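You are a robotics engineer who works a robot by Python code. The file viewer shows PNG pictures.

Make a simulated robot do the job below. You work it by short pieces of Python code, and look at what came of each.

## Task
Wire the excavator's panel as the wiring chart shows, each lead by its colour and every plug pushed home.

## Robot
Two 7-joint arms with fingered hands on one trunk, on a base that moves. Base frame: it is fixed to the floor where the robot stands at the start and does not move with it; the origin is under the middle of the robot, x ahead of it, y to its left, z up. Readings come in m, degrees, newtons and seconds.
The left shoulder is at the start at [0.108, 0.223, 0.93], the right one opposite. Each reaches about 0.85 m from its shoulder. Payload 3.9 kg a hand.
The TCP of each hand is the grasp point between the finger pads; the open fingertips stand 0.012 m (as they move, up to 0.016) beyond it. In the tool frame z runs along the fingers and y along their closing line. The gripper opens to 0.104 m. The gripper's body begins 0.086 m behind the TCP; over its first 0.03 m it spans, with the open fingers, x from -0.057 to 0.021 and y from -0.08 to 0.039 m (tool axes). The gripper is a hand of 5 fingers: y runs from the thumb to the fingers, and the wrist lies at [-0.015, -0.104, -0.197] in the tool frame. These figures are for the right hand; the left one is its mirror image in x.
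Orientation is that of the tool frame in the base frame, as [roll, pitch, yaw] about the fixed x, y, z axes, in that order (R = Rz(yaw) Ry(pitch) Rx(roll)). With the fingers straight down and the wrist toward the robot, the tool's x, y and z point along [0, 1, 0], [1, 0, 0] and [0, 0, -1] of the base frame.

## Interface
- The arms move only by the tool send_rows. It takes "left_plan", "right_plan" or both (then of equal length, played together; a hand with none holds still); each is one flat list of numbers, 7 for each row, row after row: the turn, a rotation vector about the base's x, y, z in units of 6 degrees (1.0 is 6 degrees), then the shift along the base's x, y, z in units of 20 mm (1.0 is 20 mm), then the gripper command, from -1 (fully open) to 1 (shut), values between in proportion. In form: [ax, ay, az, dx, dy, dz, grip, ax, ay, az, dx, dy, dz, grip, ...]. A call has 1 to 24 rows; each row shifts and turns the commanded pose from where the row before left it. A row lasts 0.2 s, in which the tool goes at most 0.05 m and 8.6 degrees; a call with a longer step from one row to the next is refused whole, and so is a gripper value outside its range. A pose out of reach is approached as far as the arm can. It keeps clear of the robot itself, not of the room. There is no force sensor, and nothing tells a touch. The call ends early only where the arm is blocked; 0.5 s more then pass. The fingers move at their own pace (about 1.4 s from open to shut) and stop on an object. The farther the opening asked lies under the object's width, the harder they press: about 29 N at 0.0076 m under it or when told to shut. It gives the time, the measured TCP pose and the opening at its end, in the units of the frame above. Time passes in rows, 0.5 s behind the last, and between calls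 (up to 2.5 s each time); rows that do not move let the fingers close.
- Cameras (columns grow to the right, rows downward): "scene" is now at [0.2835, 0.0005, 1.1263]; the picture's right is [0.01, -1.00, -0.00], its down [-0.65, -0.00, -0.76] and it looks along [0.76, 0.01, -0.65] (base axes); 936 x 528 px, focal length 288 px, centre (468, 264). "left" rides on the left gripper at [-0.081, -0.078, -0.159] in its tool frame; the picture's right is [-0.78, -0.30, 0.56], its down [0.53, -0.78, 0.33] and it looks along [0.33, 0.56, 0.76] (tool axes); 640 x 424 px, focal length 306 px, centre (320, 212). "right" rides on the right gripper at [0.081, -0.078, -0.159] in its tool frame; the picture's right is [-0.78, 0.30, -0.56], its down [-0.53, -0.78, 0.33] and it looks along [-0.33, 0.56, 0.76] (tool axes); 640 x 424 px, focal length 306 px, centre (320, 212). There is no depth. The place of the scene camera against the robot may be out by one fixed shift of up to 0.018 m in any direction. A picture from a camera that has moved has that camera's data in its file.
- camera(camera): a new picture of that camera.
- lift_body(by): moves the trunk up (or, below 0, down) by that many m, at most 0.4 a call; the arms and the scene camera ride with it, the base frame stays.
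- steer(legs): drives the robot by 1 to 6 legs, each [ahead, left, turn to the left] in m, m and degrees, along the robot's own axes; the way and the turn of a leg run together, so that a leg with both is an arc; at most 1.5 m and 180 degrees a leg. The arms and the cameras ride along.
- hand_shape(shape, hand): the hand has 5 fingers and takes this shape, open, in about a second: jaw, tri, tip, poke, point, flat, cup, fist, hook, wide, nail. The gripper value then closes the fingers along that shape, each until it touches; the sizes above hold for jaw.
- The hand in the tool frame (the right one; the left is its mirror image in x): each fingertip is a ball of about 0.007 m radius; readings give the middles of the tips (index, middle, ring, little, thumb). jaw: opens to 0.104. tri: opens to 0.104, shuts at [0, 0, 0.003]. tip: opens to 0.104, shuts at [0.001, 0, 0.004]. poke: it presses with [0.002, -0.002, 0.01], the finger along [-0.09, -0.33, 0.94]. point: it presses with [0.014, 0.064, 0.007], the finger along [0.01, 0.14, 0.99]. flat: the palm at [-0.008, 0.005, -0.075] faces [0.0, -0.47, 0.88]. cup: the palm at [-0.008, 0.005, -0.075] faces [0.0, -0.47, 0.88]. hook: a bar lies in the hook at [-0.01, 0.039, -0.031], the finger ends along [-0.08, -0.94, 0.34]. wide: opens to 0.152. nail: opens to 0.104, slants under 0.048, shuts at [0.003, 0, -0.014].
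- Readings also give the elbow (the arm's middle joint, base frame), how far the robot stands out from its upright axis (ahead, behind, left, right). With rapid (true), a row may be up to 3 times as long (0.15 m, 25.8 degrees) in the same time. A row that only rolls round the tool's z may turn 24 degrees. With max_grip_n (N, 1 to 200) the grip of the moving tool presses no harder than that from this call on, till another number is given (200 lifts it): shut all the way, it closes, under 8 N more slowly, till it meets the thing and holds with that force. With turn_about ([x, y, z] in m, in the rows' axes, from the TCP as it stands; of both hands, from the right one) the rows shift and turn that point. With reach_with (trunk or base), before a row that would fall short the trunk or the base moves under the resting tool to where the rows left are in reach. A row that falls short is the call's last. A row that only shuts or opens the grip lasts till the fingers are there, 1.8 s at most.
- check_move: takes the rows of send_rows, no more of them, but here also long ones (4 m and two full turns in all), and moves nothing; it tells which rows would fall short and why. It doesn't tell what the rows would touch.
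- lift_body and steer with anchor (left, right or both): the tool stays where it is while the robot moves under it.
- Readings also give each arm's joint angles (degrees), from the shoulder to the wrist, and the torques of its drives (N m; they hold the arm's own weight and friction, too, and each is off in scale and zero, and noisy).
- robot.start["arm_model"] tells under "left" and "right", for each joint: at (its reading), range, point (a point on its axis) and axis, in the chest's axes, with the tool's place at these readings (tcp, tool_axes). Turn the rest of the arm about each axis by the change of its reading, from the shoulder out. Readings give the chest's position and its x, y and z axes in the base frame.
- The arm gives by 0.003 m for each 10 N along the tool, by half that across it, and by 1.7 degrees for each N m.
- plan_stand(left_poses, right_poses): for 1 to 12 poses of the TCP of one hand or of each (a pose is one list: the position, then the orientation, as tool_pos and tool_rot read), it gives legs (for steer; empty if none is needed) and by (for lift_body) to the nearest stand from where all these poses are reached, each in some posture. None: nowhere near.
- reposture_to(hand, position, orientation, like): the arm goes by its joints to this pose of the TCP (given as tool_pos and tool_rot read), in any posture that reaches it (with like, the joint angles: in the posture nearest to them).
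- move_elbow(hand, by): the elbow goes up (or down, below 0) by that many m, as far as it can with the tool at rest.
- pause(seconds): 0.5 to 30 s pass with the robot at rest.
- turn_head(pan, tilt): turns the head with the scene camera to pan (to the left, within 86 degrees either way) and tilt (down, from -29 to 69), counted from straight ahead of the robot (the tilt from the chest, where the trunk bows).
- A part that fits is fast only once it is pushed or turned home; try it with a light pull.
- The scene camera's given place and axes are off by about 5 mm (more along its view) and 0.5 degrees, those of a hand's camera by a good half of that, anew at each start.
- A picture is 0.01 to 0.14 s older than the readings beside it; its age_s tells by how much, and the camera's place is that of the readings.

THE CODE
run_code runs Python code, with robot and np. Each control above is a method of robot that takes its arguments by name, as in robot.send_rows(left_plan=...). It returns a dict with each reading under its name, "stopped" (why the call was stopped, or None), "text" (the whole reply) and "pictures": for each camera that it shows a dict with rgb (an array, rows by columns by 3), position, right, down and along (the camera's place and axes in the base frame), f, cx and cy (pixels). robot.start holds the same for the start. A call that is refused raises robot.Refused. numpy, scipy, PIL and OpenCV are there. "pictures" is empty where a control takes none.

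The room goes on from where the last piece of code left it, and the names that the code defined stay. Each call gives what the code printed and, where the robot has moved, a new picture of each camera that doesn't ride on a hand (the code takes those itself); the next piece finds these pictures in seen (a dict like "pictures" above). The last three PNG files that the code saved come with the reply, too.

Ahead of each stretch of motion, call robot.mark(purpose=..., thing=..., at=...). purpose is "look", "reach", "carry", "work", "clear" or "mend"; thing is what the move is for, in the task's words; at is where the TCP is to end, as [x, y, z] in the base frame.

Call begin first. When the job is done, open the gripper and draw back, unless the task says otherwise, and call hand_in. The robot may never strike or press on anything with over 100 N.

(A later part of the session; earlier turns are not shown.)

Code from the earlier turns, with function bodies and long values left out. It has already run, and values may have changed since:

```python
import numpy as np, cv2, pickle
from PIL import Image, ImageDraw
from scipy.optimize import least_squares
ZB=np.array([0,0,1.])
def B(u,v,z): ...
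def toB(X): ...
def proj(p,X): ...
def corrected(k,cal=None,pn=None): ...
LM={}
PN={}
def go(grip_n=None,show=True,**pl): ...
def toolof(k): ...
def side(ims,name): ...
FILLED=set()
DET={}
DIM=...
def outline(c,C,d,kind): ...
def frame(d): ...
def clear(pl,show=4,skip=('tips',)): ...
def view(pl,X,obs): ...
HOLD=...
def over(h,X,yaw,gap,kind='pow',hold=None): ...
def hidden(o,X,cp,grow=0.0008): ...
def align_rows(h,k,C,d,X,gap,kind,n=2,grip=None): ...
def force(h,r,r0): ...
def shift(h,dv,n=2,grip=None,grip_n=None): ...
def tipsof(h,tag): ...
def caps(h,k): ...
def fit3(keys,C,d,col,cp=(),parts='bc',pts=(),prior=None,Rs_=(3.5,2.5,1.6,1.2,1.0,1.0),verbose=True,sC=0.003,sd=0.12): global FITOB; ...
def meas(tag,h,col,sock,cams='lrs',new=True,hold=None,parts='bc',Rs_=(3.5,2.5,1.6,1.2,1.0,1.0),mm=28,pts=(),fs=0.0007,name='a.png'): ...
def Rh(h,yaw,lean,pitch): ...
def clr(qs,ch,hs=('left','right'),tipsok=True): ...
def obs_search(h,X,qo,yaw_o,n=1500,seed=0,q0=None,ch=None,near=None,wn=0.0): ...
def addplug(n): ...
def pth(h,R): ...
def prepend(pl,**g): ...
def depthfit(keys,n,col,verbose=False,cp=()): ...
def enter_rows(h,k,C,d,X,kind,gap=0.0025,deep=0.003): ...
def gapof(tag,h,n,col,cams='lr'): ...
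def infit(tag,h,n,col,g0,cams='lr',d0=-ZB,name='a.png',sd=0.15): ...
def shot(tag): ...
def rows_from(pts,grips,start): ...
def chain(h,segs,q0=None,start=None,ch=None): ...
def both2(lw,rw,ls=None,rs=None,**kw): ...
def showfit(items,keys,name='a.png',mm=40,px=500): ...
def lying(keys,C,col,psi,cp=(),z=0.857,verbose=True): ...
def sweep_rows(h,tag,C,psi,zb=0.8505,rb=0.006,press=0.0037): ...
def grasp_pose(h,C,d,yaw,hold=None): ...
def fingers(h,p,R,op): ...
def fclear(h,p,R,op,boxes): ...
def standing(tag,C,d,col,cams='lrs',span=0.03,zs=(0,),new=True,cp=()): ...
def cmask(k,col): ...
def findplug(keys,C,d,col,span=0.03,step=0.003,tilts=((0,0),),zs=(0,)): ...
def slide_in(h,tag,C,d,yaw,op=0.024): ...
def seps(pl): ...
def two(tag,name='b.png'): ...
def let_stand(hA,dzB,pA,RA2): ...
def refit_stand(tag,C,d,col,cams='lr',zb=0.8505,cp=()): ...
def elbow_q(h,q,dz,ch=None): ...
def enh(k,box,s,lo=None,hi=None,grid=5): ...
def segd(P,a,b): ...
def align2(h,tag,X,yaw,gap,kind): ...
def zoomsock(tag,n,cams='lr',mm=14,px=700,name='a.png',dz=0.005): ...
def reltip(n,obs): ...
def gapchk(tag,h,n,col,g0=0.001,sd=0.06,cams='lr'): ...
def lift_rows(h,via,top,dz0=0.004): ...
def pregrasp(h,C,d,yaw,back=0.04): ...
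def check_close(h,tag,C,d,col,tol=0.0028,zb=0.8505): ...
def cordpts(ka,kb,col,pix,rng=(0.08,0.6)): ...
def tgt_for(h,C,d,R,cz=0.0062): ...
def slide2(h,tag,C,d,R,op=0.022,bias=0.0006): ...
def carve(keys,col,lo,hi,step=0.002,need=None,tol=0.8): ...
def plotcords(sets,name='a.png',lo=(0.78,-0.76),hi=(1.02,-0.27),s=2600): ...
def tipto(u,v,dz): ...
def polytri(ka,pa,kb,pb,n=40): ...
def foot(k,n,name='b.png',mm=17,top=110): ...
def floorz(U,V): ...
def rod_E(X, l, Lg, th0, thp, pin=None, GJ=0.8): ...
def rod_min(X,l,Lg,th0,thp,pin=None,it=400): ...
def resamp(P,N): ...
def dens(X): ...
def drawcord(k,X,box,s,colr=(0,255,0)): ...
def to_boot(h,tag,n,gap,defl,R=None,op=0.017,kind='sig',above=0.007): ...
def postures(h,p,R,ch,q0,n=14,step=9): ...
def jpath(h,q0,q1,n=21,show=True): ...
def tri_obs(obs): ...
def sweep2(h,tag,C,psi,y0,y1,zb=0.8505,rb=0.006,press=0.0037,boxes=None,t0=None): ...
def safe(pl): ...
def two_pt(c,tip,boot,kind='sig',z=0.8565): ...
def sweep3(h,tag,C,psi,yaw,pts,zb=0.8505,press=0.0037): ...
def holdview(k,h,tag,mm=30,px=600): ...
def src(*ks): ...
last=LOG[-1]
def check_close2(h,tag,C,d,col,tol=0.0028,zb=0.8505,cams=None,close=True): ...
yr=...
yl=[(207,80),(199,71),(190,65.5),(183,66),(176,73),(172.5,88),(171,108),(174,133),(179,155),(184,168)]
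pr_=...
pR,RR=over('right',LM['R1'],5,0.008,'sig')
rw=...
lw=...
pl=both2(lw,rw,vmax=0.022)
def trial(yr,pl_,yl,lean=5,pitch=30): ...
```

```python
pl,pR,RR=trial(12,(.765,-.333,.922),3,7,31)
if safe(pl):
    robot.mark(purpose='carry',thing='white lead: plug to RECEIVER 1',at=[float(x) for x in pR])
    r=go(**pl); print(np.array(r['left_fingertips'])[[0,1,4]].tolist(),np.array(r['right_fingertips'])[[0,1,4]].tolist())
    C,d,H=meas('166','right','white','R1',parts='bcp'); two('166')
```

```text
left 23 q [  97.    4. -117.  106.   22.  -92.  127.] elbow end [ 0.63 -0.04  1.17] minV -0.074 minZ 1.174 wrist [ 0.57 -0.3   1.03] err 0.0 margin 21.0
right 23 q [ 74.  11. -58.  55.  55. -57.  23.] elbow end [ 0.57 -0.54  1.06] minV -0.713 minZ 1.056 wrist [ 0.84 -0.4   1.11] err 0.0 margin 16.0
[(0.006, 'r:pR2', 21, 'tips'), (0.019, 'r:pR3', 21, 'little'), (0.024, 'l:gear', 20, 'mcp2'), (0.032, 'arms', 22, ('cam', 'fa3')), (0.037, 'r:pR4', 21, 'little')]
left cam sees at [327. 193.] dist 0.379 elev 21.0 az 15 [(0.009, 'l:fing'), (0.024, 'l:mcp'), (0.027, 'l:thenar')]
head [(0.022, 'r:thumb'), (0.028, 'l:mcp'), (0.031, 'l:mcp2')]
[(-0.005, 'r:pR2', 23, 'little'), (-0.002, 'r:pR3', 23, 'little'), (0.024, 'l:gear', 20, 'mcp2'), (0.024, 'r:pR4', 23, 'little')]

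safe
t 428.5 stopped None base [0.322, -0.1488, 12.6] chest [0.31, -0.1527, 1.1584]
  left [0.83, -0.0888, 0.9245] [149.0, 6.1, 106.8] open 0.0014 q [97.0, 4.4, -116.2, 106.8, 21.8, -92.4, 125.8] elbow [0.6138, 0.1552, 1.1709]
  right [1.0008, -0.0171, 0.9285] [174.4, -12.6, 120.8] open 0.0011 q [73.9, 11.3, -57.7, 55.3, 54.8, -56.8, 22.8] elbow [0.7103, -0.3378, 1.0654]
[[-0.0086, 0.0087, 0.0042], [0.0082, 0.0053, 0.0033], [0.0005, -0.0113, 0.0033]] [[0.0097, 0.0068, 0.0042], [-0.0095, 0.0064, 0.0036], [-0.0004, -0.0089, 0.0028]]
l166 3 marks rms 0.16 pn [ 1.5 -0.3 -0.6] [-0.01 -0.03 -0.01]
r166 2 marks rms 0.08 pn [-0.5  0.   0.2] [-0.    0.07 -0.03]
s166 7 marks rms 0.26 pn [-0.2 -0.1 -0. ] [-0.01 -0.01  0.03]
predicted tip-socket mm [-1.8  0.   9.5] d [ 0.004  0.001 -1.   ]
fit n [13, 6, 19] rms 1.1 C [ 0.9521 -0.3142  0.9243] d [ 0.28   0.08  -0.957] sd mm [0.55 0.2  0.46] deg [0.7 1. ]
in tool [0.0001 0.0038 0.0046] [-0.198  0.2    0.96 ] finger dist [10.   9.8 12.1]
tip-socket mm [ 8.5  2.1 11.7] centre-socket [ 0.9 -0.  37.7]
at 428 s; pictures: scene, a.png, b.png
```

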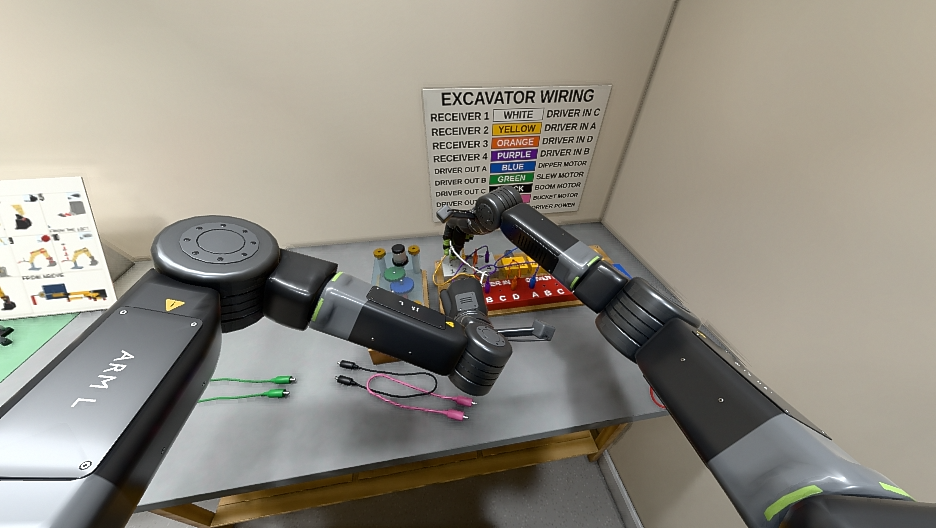

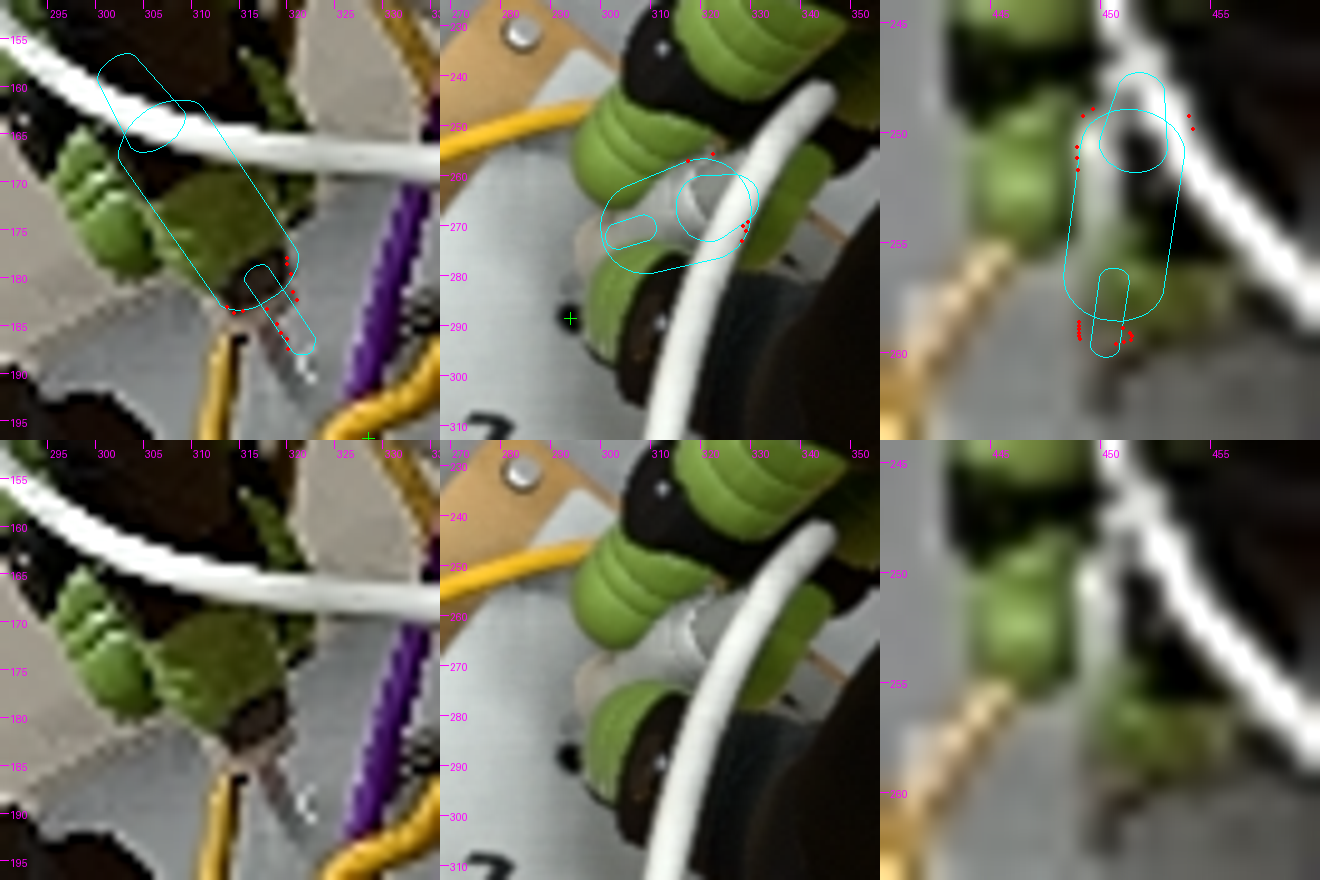

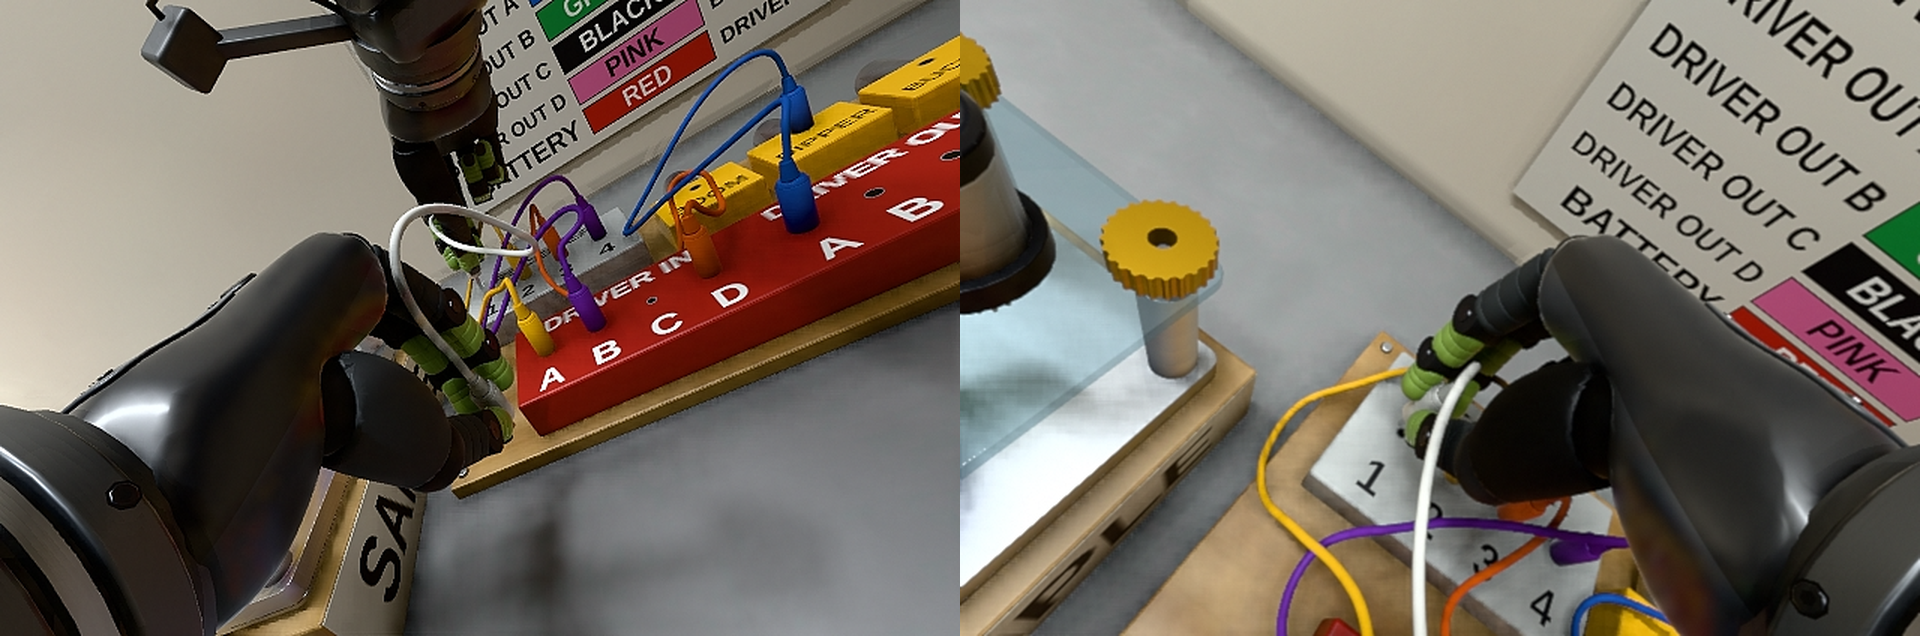

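```python
def zo(k,box,s,C=None,d=None,kind='sig',marks=(),grid=5,lo=None,hi=None):
    im=enh(k,box,s,grid=grid,lo=lo,hi=hi); dr=ImageDraw.Draw(im); c=corrected(k)
    if C is not None:
        for o in outline(c,C,d,kind):
            q=[tuple((p-box[:2])*s) for p in o]; dr.line(q+q[:1],fill=(0,255,255),width=1)
    for X in marks:
        x,y=(proj(c,X)-box[:2])*s; dr.line([(x-6,y),(x+6,y)],fill=(255,0,0)); dr.line([(x,y-6),(x,y+6)],fill=(255,0,0))
    return im
pT,RT=toolof('r166'); C=pT+RT@HOLD['right'][0]; d=RT@HOLD['right'][1]
bx={'l166':(298,165,338,205),'r166':(285,245,335,295),'s166':(440,246,462,268)}
a=[zo(k,b,620/(b[2]-b[0]),C,d,marks=[LM['R1']]) for k,b in bx.items()]; side(a,'a.png')
side([zo(k,b,620/(b[2]-b[0])) for k,b in bx.items()],'b.png'); print(DET['l166'],DET['r166'])
```

```text
{'IC': (np.float64(434.39326131687244), np.float64(200.4405864197531)), 'OB': (np.float64(582.9710696338838), np.float64(128.56862885857862)), 'Boom': (np.float64(463.48331415420023), np.float64(125.16743383199079))} {'R1': (np.float64(294.0635079096913), np.float64(288.6752418983259)), 'kBR': (np.float64(134.84768764804102), np.float64(158.411919646902))}
at 428 s; pictures: a.png, b.png
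```

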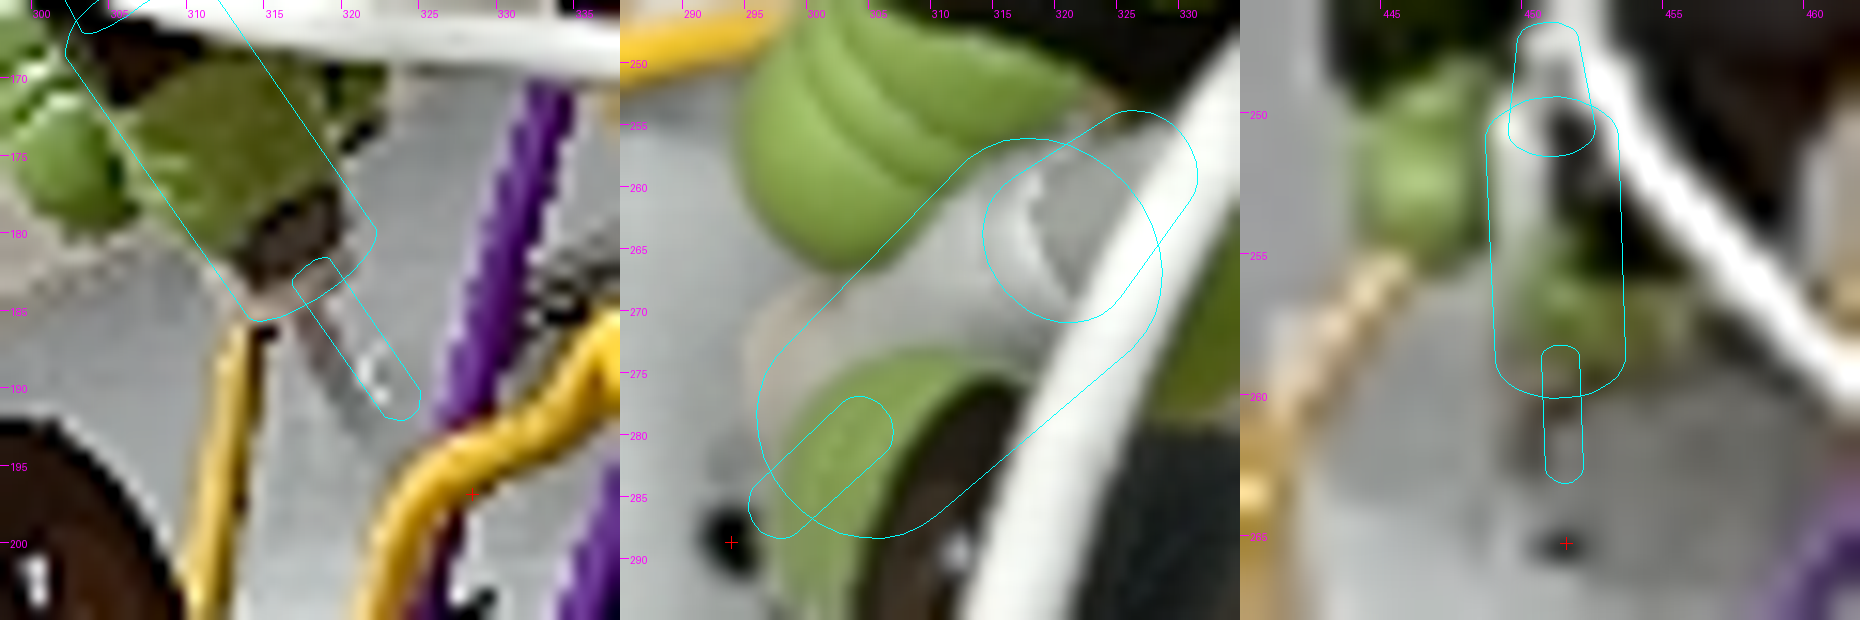

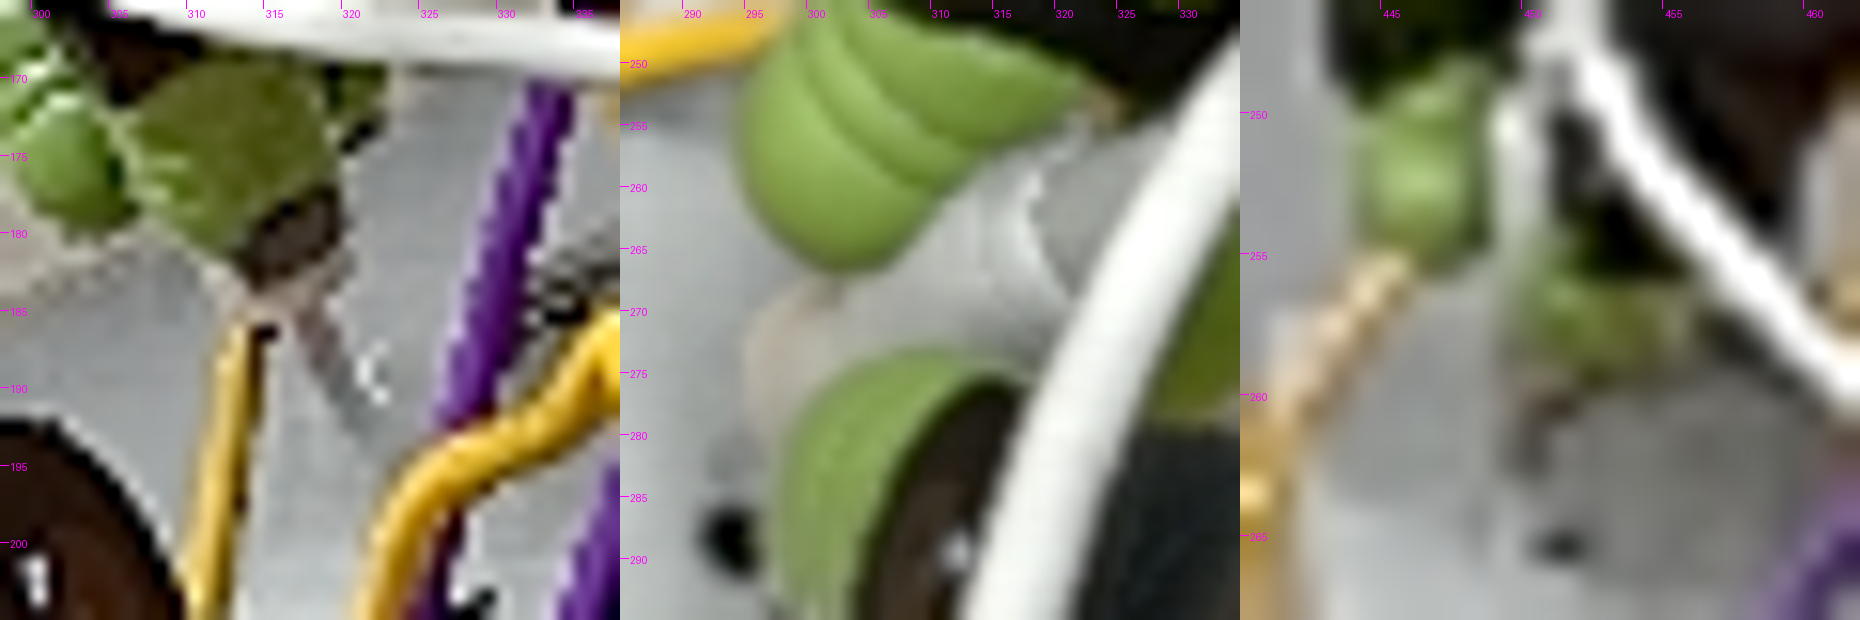

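```python
def sdist(poly,p):
    poly=np.array(poly); D=min(segd(np.array([p],float),poly[i],poly[(i+1)%len(poly)])[0] for i in range(len(poly)) if np.linalg.norm(poly[i]-poly[(i+1)%len(poly)])>1e-9)
    return -D if cv2.pointPolygonTest(poly.astype(np.float32),(float(p[0]),float(p[1])),False)>0 else D
import cv2
def mfit(obs,C,d,kind,h=None,tag=None,off={},fs=0.0008,extra=None):
    """obs: (key, what, points); what: b/c/p outline, 'ax' on the axis, 'tip' the pin's end"""
    D=DIM[kind]; a,b=frame(d); cams={k:corrected(k) for k,_,_ in obs}; L=D['lb']/2+D['lp']
    if h: pT,RT=toolof(h[0]+tag); TW=pT+tipsof(h,tag)[[0,1,4]]@RT.T
    def un(x): dd=d+a*x[3]+b*x[4]; return C+x[:3]*0.001,dd/np.linalg.norm(dd)
    def f(x):
        Cx,dx=un(x); r=[]
        for k,w,P in obs:
            c=cams[k]; P=np.array(P,float)-off.get(k,0)
            if w=='ax':
                q=proj(c,np.array([Cx,Cx+dx*L])); t=(q[1]-q[0])/np.linalg.norm(q[1]-q[0]); r+=list(((P-q[0])@np.array([-t[1],t[0]]))/0.3)
            elif w=='tip': r+=list((P[0]-proj(c,Cx+dx*(L-0.0005)))/0.6)
            else:
                o=outline(c,Cx,dx,kind)['bcp'.index(w)]; r+=[sdist(o,p)/0.5 for p in P]
        if h:
            e=np.linalg.norm(np.cross(TW-Cx,dx),axis=1); r+=list((e-e.mean())/fs)
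        if extra: r+=list(np.atleast_1d(extra(Cx,dx)))
        return np.r_[r,x[:3]/4,x[3:]/0.3]
    s=least_squares(f,np.zeros(5),diff_step=None,x_scale=[1,1,1,.03,.03]); Cx,dx=un(s.x); sd=np.sqrt(np.diag(np.linalg.inv(s.jac.T@s.jac)))
    print('rms',np.sqrt((s.fun**2).mean()).round(2),'sd',sd.round(2),'d',toB(dx).round(3))
    if h: print('in tool',(RT.T@(Cx-pT)).round(4),(RT.T@dx).round(3),'fd',(np.linalg.norm(np.cross(TW-Cx,dx),axis=1)*1000).round(1))
    return Cx,dx
print([len(o) for o in outline(corrected('r166'),C,d,'sig')])
obs=[('r166','b',[(295.2,272.5),(296,270.3),(298,268.5),(301,267.3),(294.9,275.5),(295.8,278.5),(297.5,281)]),('r166','c',[(320.5,256.5),(318.3,260.5),(318.5,264),(320,267.5),(321.5,269)]),
('l166','ax',[(317.8,184.8),(320.7,189.5)]),('l166','tip',[(322.3,192.3)]),('l166','b',[(313.5,185),(316,185.3),(320.7,181)]),
('s166','ax',[(450.5,260.3),(450.2,262.3)]),('s166','tip',[(450.2,262.8)]),('s166','b',[(448.9,251),(448.9,254)])]
C1,d1=mfit(obs,C,d,'sig','right','166',off={'s166':np.array([-0.3,0.1])}); print('tip-socket',(toB(C1+d1*.0272-LM['R1'])*1000).round(1))
side([zo(k,b,620/(b[2]-b[0]),C1,d1,marks=[LM['R1']]) for k,b in bx.items()],'a.png')
```

```text
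[34, 34, 34]
rms 16.01 sd [0.63 0.51 1.02 0.05 0.06] d [ 0.004  0.001 -1.   ]
in tool [0.0005 0.001  0.0055] [-0.22  -0.09   0.971] fd [10.3 11.5 10.2]
tip-socket [-1.8  0.   9.4]
at 428 s; pictures: a.png
```

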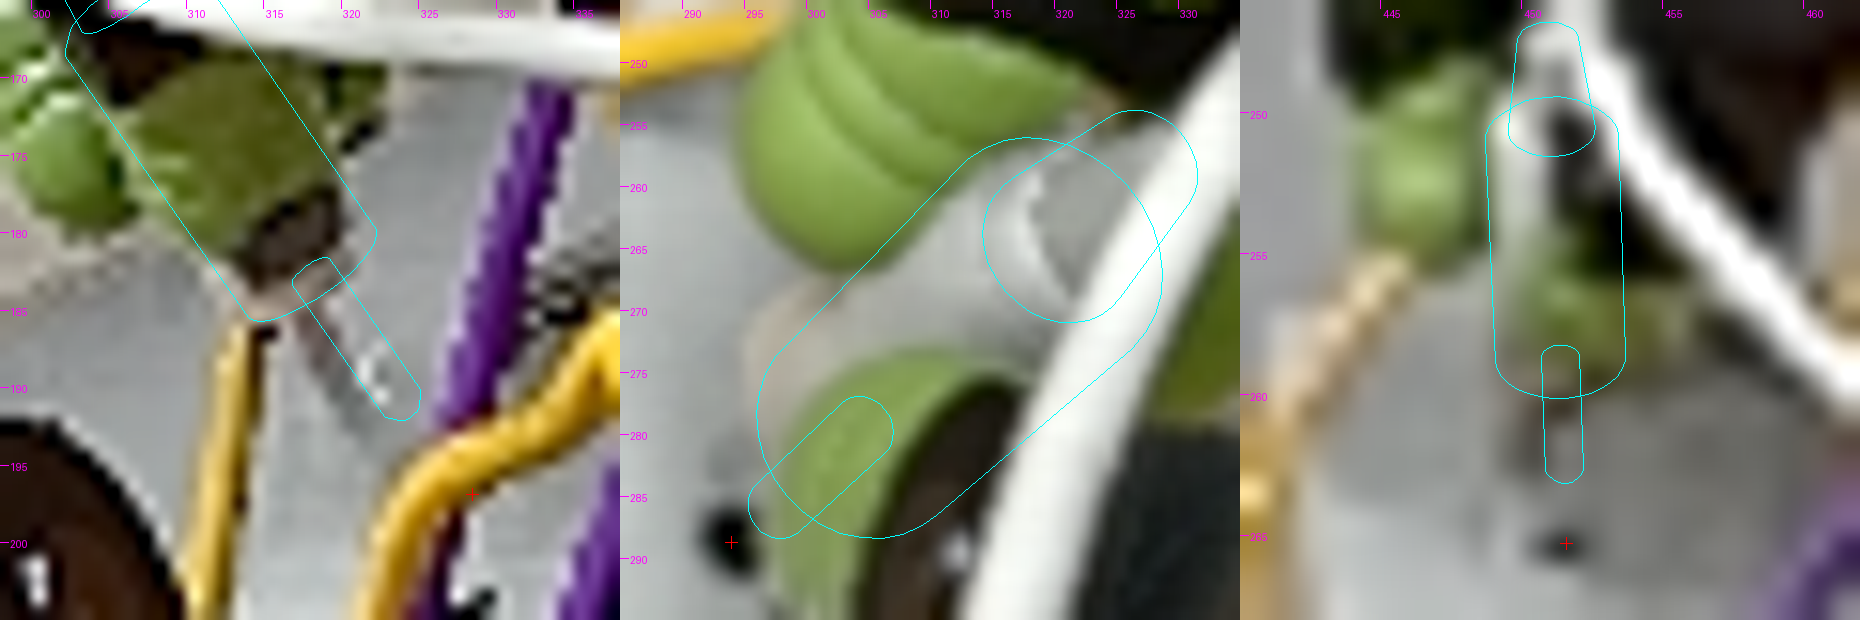

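```python
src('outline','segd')
for o in outline(corrected('r166'),C,d,'sig'): print(np.mean(o,0),np.array(o).dtype)
```

```text
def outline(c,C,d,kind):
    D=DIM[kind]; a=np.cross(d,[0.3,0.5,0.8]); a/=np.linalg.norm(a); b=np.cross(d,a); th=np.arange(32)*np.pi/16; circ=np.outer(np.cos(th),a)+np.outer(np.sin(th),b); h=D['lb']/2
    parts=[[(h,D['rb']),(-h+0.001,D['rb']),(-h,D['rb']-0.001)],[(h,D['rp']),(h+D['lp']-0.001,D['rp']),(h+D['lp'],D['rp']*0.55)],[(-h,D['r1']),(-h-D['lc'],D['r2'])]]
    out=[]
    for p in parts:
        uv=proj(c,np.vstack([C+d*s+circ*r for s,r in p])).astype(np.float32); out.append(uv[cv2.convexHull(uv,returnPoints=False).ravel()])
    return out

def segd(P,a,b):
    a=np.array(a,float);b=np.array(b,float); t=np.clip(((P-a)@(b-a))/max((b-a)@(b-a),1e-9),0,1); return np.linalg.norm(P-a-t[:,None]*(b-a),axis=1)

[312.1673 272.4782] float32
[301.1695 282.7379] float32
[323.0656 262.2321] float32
at 428 s; pictures: none, as the robot has not moved
```

```python
def outline(c,C,d,kind):
    D=DIM[kind]; a=np.cross(d,[0.3,0.5,0.8]); a/=np.linalg.norm(a); b=np.cross(d,a); th=np.arange(32)*np.pi/16; circ=np.outer(np.cos(th),a)+np.outer(np.sin(th),b); h=D['lb']/2
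    parts=[[(h,D['rb']),(-h+0.001,D['rb']),(-h,D['rb']-0.001)],[(h,D['rp']),(h+D['lp']-0.001,D['rp']),(h+D['lp'],D['rp']*0.55)],[(-h,D['r1']),(-h-D['lc'],D['r2'])]]
    out=[]
    for p in parts:
        uv=proj(c,np.vstack([C+d*s+circ*r for s,r in p])); out.append(uv[cv2.convexHull(uv.astype(np.float32),returnPoints=False).ravel()])
    return out
def mfit(obs,C,d,kind,h=None,tag=None,off={},fs=0.0008,extra=None):
    """obs: (key, what, points); what: b/p/c outline, 'ax' on the axis, 'tip' the pin's end"""
    D=DIM[kind]; a,b=frame(d); cams={k:corrected(k) for k,_,_ in obs}; L=D['lb']/2+D['lp']
    if h: pT,RT=toolof(h[0]+tag); TW=pT+tipsof(h,tag)[[0,1,4]]@RT.T
    def un(x): dd=d+a*x[3]+b*x[4]; return C+x[:3]*0.001,dd/np.linalg.norm(dd)
    def f(x):
        Cx,dx=un(x); r=[]
        for k,w,P in obs:
            c=cams[k]; P=np.array(P,float)-off.get(k,0)
            if w=='ax':
                q=proj(c,np.array([Cx,Cx+dx*L])); t=(q[1]-q[0])/np.linalg.norm(q[1]-q[0]); r+=list(((P-q[0])@np.array([-t[1],t[0]]))/0.3)
            elif w=='tip': r+=list((P[0]-proj(c,Cx+dx*(L-0.0005)))/0.6)
            else:
                o=outline(c,Cx,dx,kind)['bpc'.index(w)]; r+=[sdist(o,p)/0.5 for p in P]
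        if h:
            e=np.linalg.norm(np.cross(TW-Cx,dx),axis=1); r+=list((e-e.mean())/fs)
        if extra: r+=list(np.atleast_1d(extra(Cx,dx)))
        return np.r_[r,x[:3]/4,x[3:]/0.3]
    s=least_squares(f,np.zeros(5),jac='3-point',x_scale=[1,1,1,.03,.03]); Cx,dx=un(s.x); sd=np.sqrt(np.diag(np.linalg.inv(s.jac.T@s.jac)))
    print('rms',np.sqrt((s.fun**2).mean()).round(2),'sd',sd.round(2),'d',toB(dx).round(3))
    if h: print('in tool',(RT.T@(Cx-pT)).round(4),(RT.T@dx).round(3),'fd',(np.linalg.norm(np.cross(TW-Cx,dx),axis=1)*1000).round(1))
    return Cx,dx
C1,d1=mfit(obs,C,d,'sig','right','166',off={'s166':np.array([-0.3,0.1])}); print('tip-socket',(toB(C1+d1*.0272-LM['R1'])*1000).round(1))
side([zo(k,b,620/(b[2]-b[0]),C1,d1,marks=[LM['R1']]) for k,b in bx.items()],'a.png')
```

```text
rms 0.81 sd [0.28 0.14 0.39 0.01 0.01] d [-0.034  0.109 -0.993]
in tool [0.0005 0.0028 0.0056] [-0.107 -0.103  0.989] fd [ 9.8 10.7 11.9]
tip-socket [-1.1  3.4  9.7]
at 428 s; pictures: a.png
```

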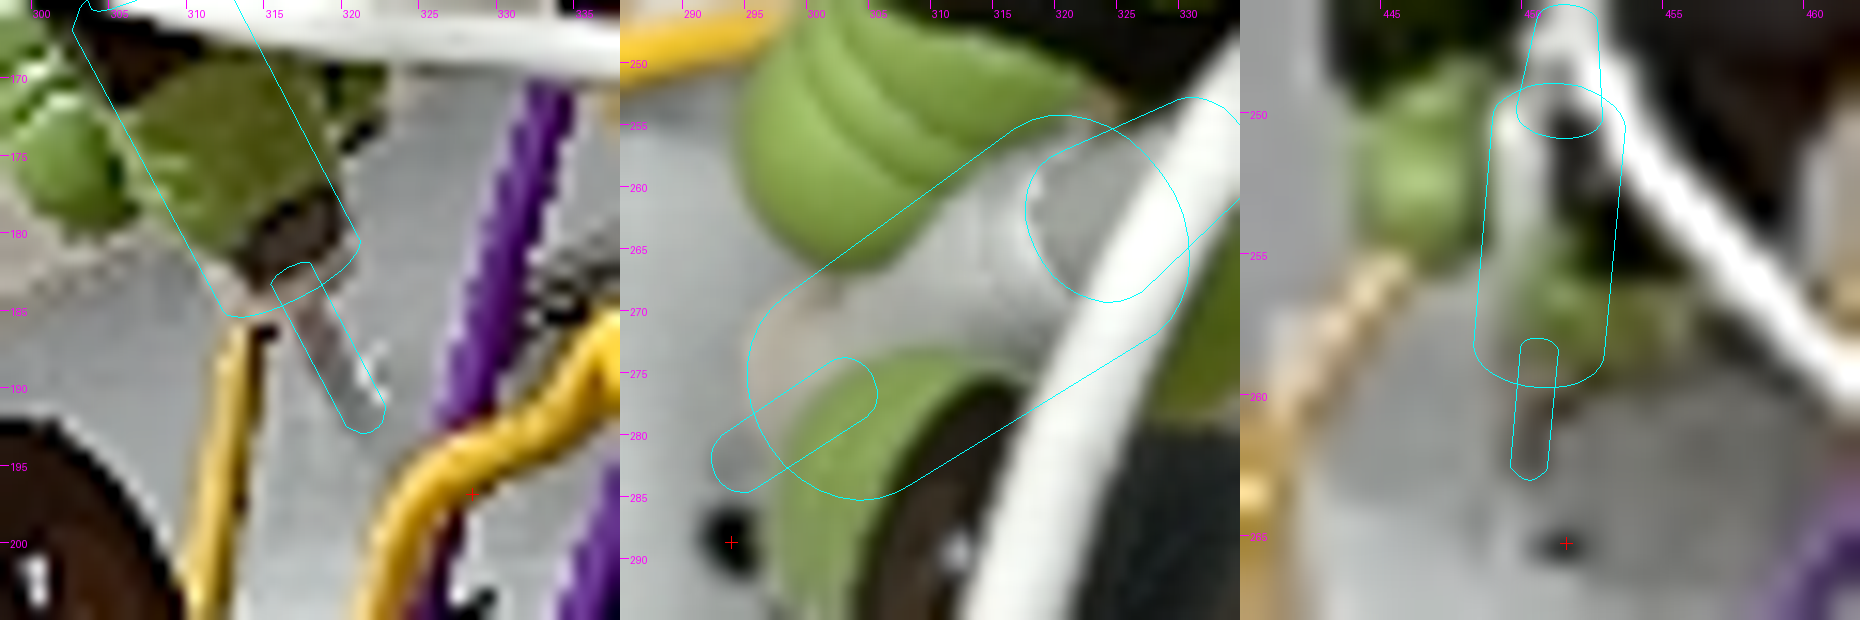

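```python
pT,RT=toolof('r166'); HOLD['right']=(RT.T@(C1-pT),RT.T@d1)
rows,pn=enter_rows('right','166',C1,d1,LM['R1'],'sig',gap=0.0025,deep=0.004)
if safe({'right':rows}):
    robot.mark(purpose='work',thing='white lead: plug into RECEIVER 1',at=[float(x) for x in LM['R1']+ZB*0.018])
    r0=last; r=go(right=rows); print(force('right',r,r0),np.array(r['right_fingertips'])[[0,1,4]].tolist())
    shot('167'); pT,RT=toolof('r167'); C=pT+RT@HOLD['right'][0]; d=RT@HOLD['right'][1]; print('tip-socket by hold',(toB(C+d*.0272-LM['R1'])*1000).round(1),toB(d).round(3))
    bx={'l167':(303,170,343,210),'r167':(280,245,335,300),'s167':(440,248,462,270)}
    side([zo(k,b,620/(b[2]-b[0]),C,d,marks=[LM['R1']]) for k,b in bx.items()],'a.png'); side([zo(k,b,620/(b[2]-b[0])) for k,b in bx.items()],'b.png')
```

```text
turn 6.6 shift mm [-0.   0.2 -6.9]
safe
t 430.2 stopped None base [0.322, -0.1488, 12.6] chest [0.3097, -0.1529, 1.1584]
  right [0.999, -0.0169, 0.9159] [173.9, -6.2, 120.9] open 0.0011 q [74.0, 10.4, -60.9, 56.3, 48.7, -57.1, 25.1] elbow [0.7056, -0.3344, 1.0595]
(array([-0.1, -0.7,  2.5]), array([-1.5 , -0.39, -1.02, -0.48,  0.18, -0.34, -0.01])) [[0.0097, 0.0068, 0.0042], [-0.0095, 0.0064, 0.0036], [-0.0004, -0.0089, 0.0028]]
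tip-socket by hold [ 0.6 -0.9 -3.1] [ 0.001 -0.001 -1.   ]
at 430 s; pictures: scene, a.png, b.png
```

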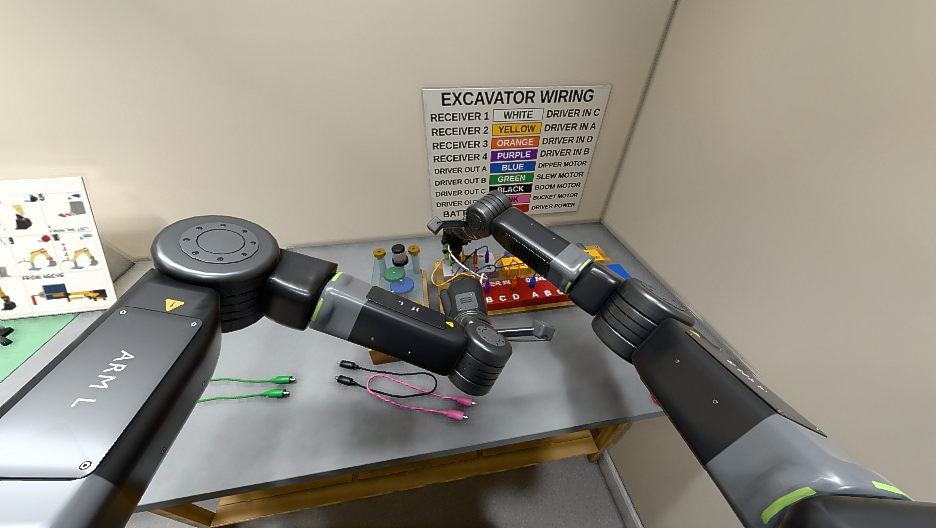

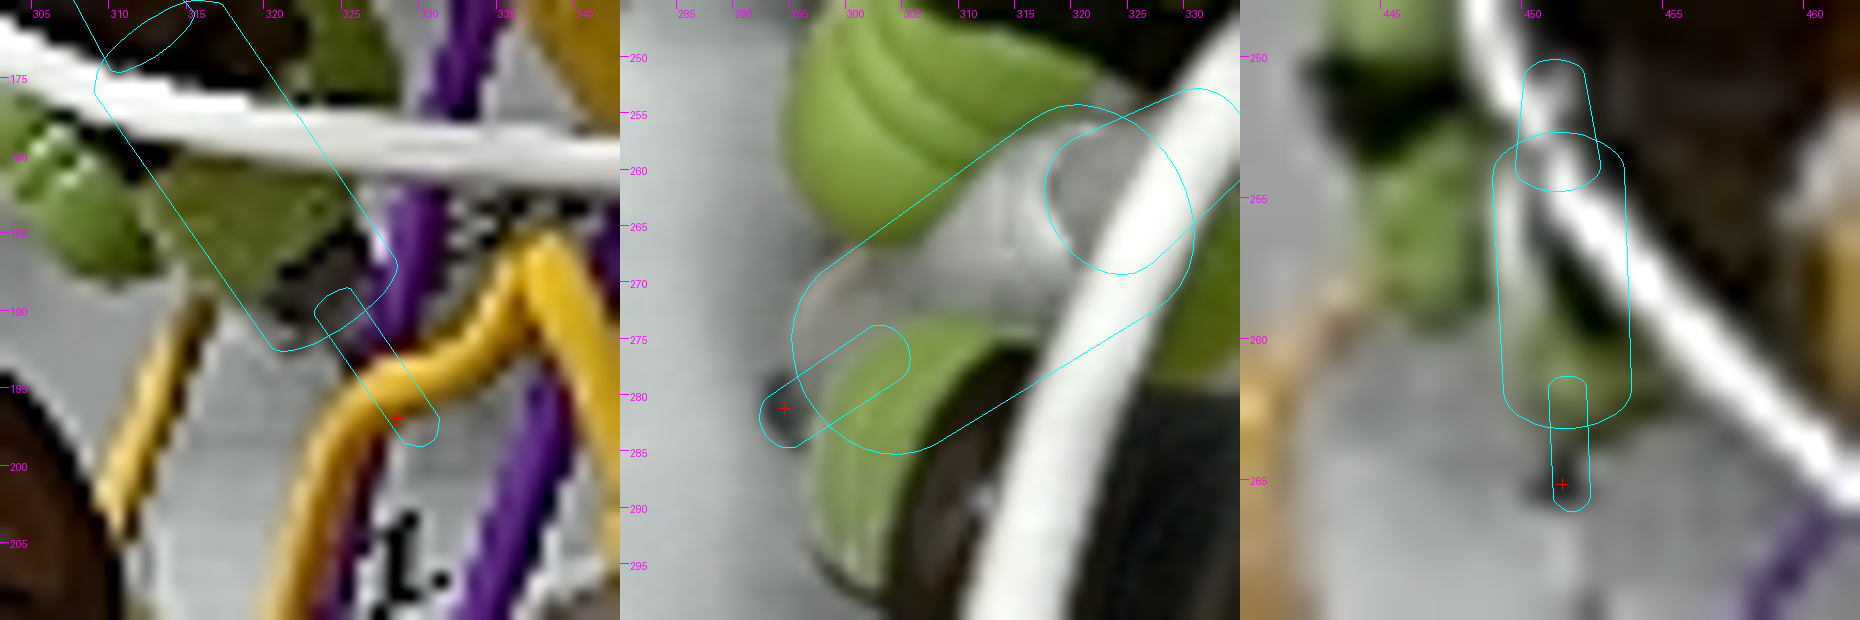

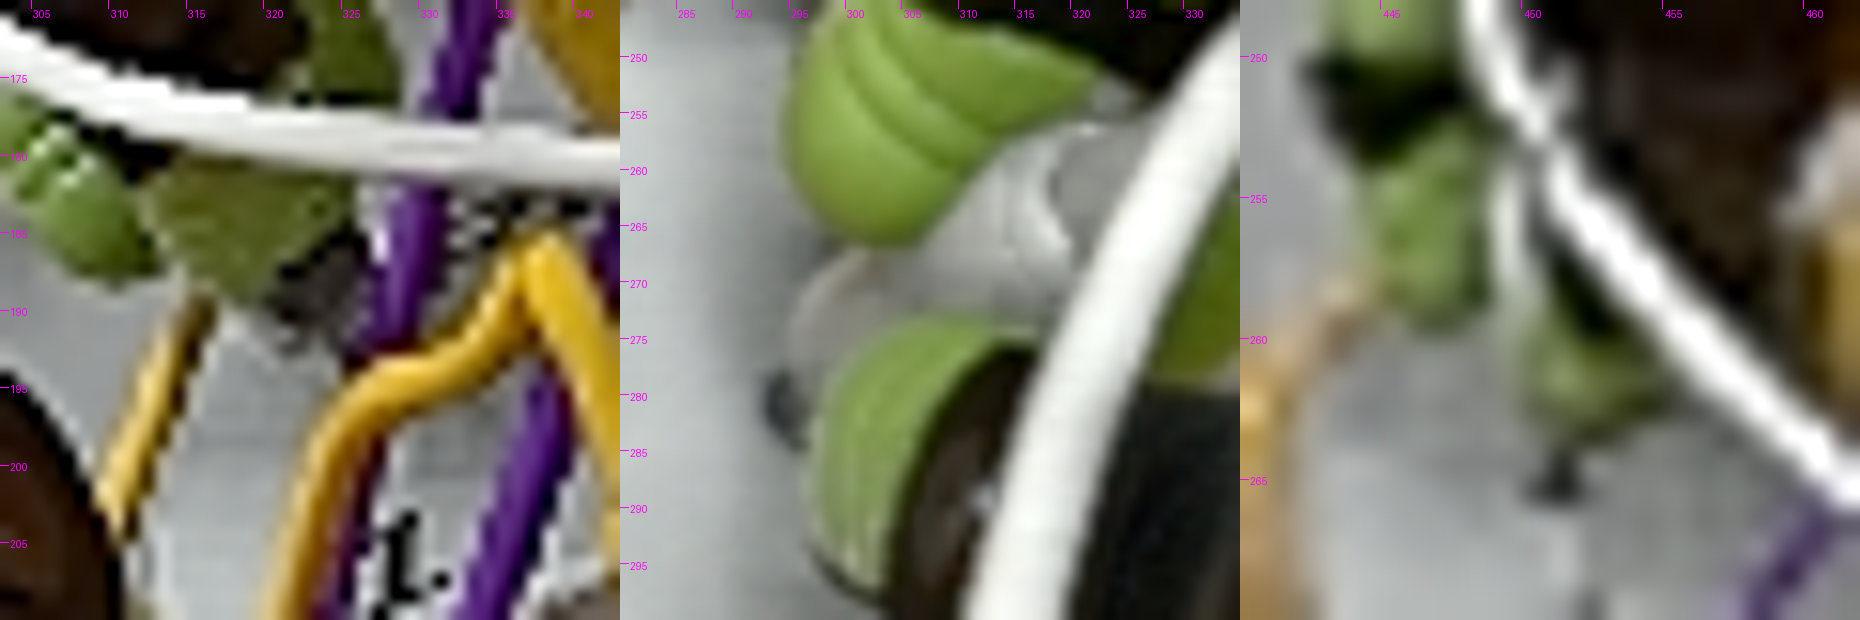

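```python
FILLED.add('R1'); rF=last
r=shift('right',B(-.002,0,-.0245),7,grip_n=12)
shot('168'); pT,RT=toolof('r168'); C=pT+RT@HOLD['right'][0]; d=RT@HOLD['right'][1]; print('gap by hold',(toB(C+d*.013-LM['R1'])*1000).round(1),toB(d).round(3))
Cq=LM['R1']+ZB*0.013
bx={'l168':(303,170,343,210),'r168':(280,240,335,295),'s168':(440,250,462,272)}
side([zo(k,b,620/(b[2]-b[0]),Cq,-ZB,marks=[LM['R1']]) for k,b in bx.items()],'a.png'); side([zo(k,b,620/(b[2]-b[0])) for k,b in bx.items()],'b.png'); print(PN['r168'],DET['r168'])
```

```text
t 431.8 stopped None base [0.322, -0.1488, 12.6] chest [0.3073, -0.1519, 1.1578]
 moved mm [ -0.   -0.1 -14.2] asked [ -2.   -0.  -24.5] F (array([-0. , -1.9, 16.4]), array([-11.19,  -0.11,  -4.71,  -2.77,   0.34,  -1.73,  -0.04])) open 0.001 [[0.0091, 0.0083, 0.005], [-0.0094, 0.0069, 0.0025], [0.0, -0.0069, 0.0017]]
gap by hold [ 0.8  1.1 -2.8] [ 0.015  0.003 -1.   ]
[ 0.0002  0.0003  0.0004  0.0002 -0.0001  0.    ] {'kBR': (np.float64(167.20455980634637), np.float64(91.82536967847182))}
at 432 s; pictures: scene, a.png, b.png
```

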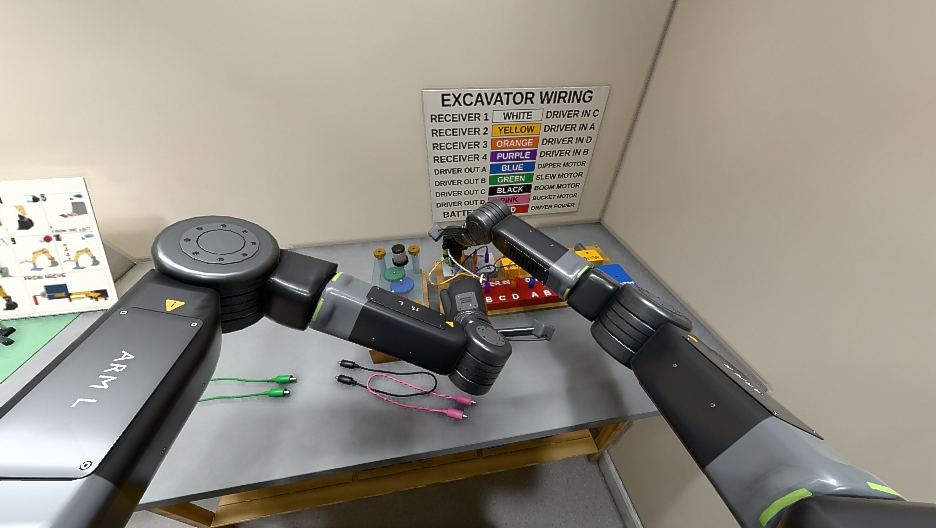

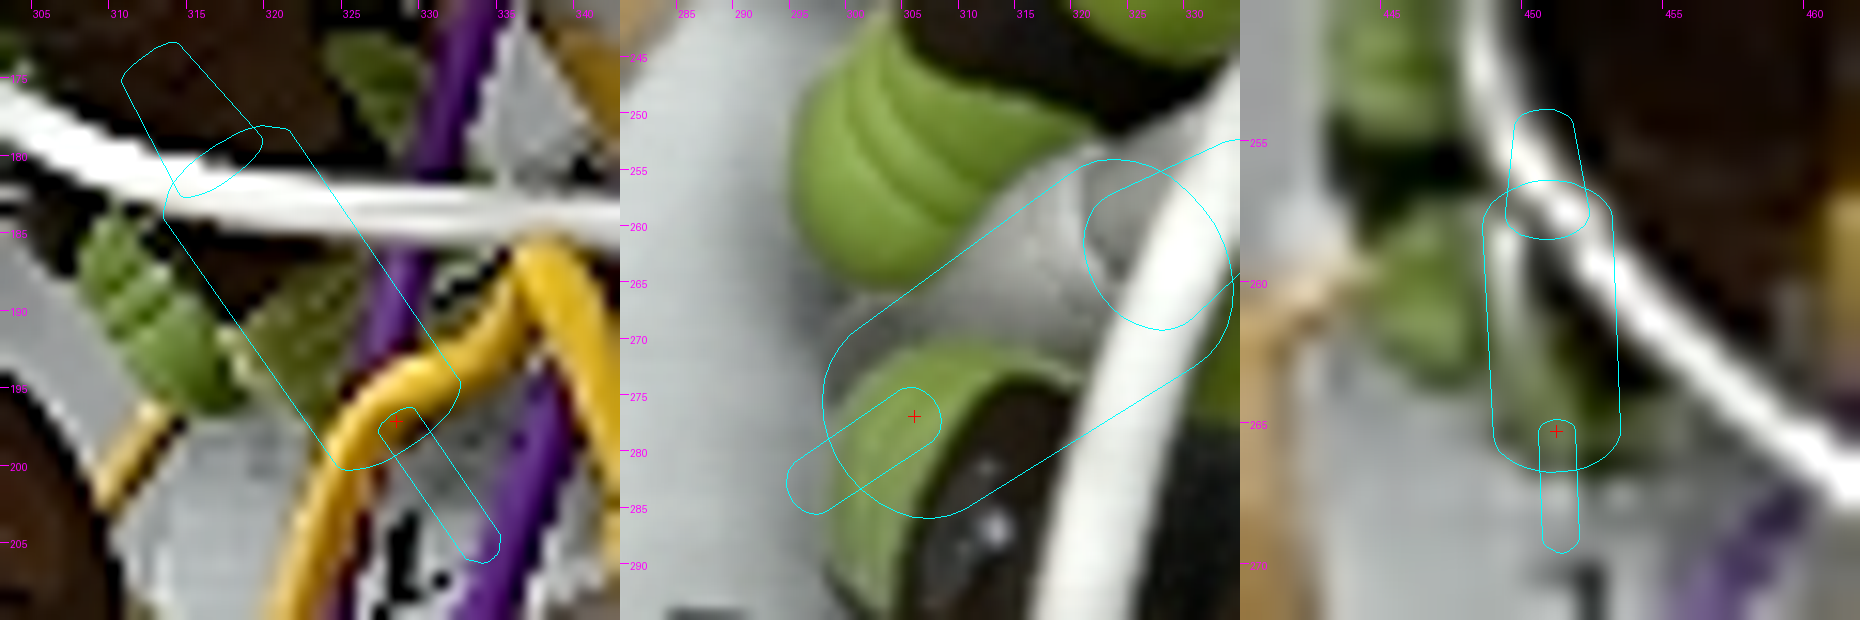

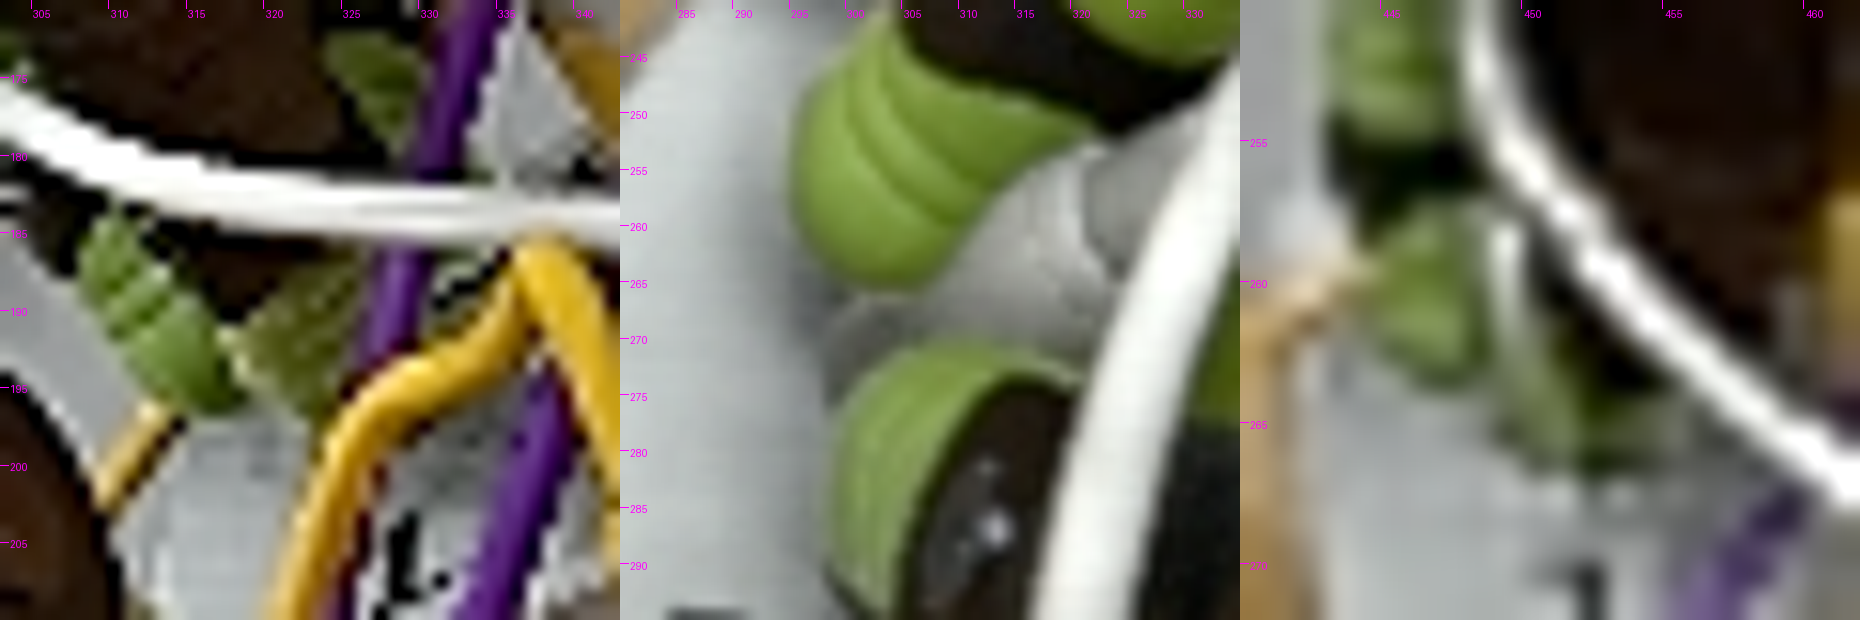

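```python
r=shift('right',B(.002,0,.0138),4); print('vs free',force('right',r,rF))
shot('169'); pT,RT=toolof('r169')
side([zo(k[0]+'169',b,620/(b[2]-b[0]),Cq,-ZB,marks=[LM['R1']]) for k,b in bx.items()],'a.png'); print(PN['r169'])
```

```text
t 432.9 stopped None base [0.322, -0.1488, 12.6] chest [0.309, -0.1512, 1.1582]
 moved mm [ 1.1 -1.   2.2] asked [ 2.   0.  13.8] F (array([  0.4,   1.3, -17.5]), array([11.58, -0.32,  5.12,  3.58, -0.51,  2.  ,  0.2 ])) open 0.0005 [[0.0091, 0.0083, 0.005], [-0.0104, 0.0061, 0.0025], [-0.0002, -0.0082, 0.0037]]
vs free (array([ 0.5, -0.6, -1.1]), array([ 0.39, -0.43,  0.41,  0.81, -0.17,  0.27,  0.16]))
[ 0.0001  0.0001  0.0001  0.0001 -0.0001 -0.    ]
at 433 s; pictures: scene, a.png
```

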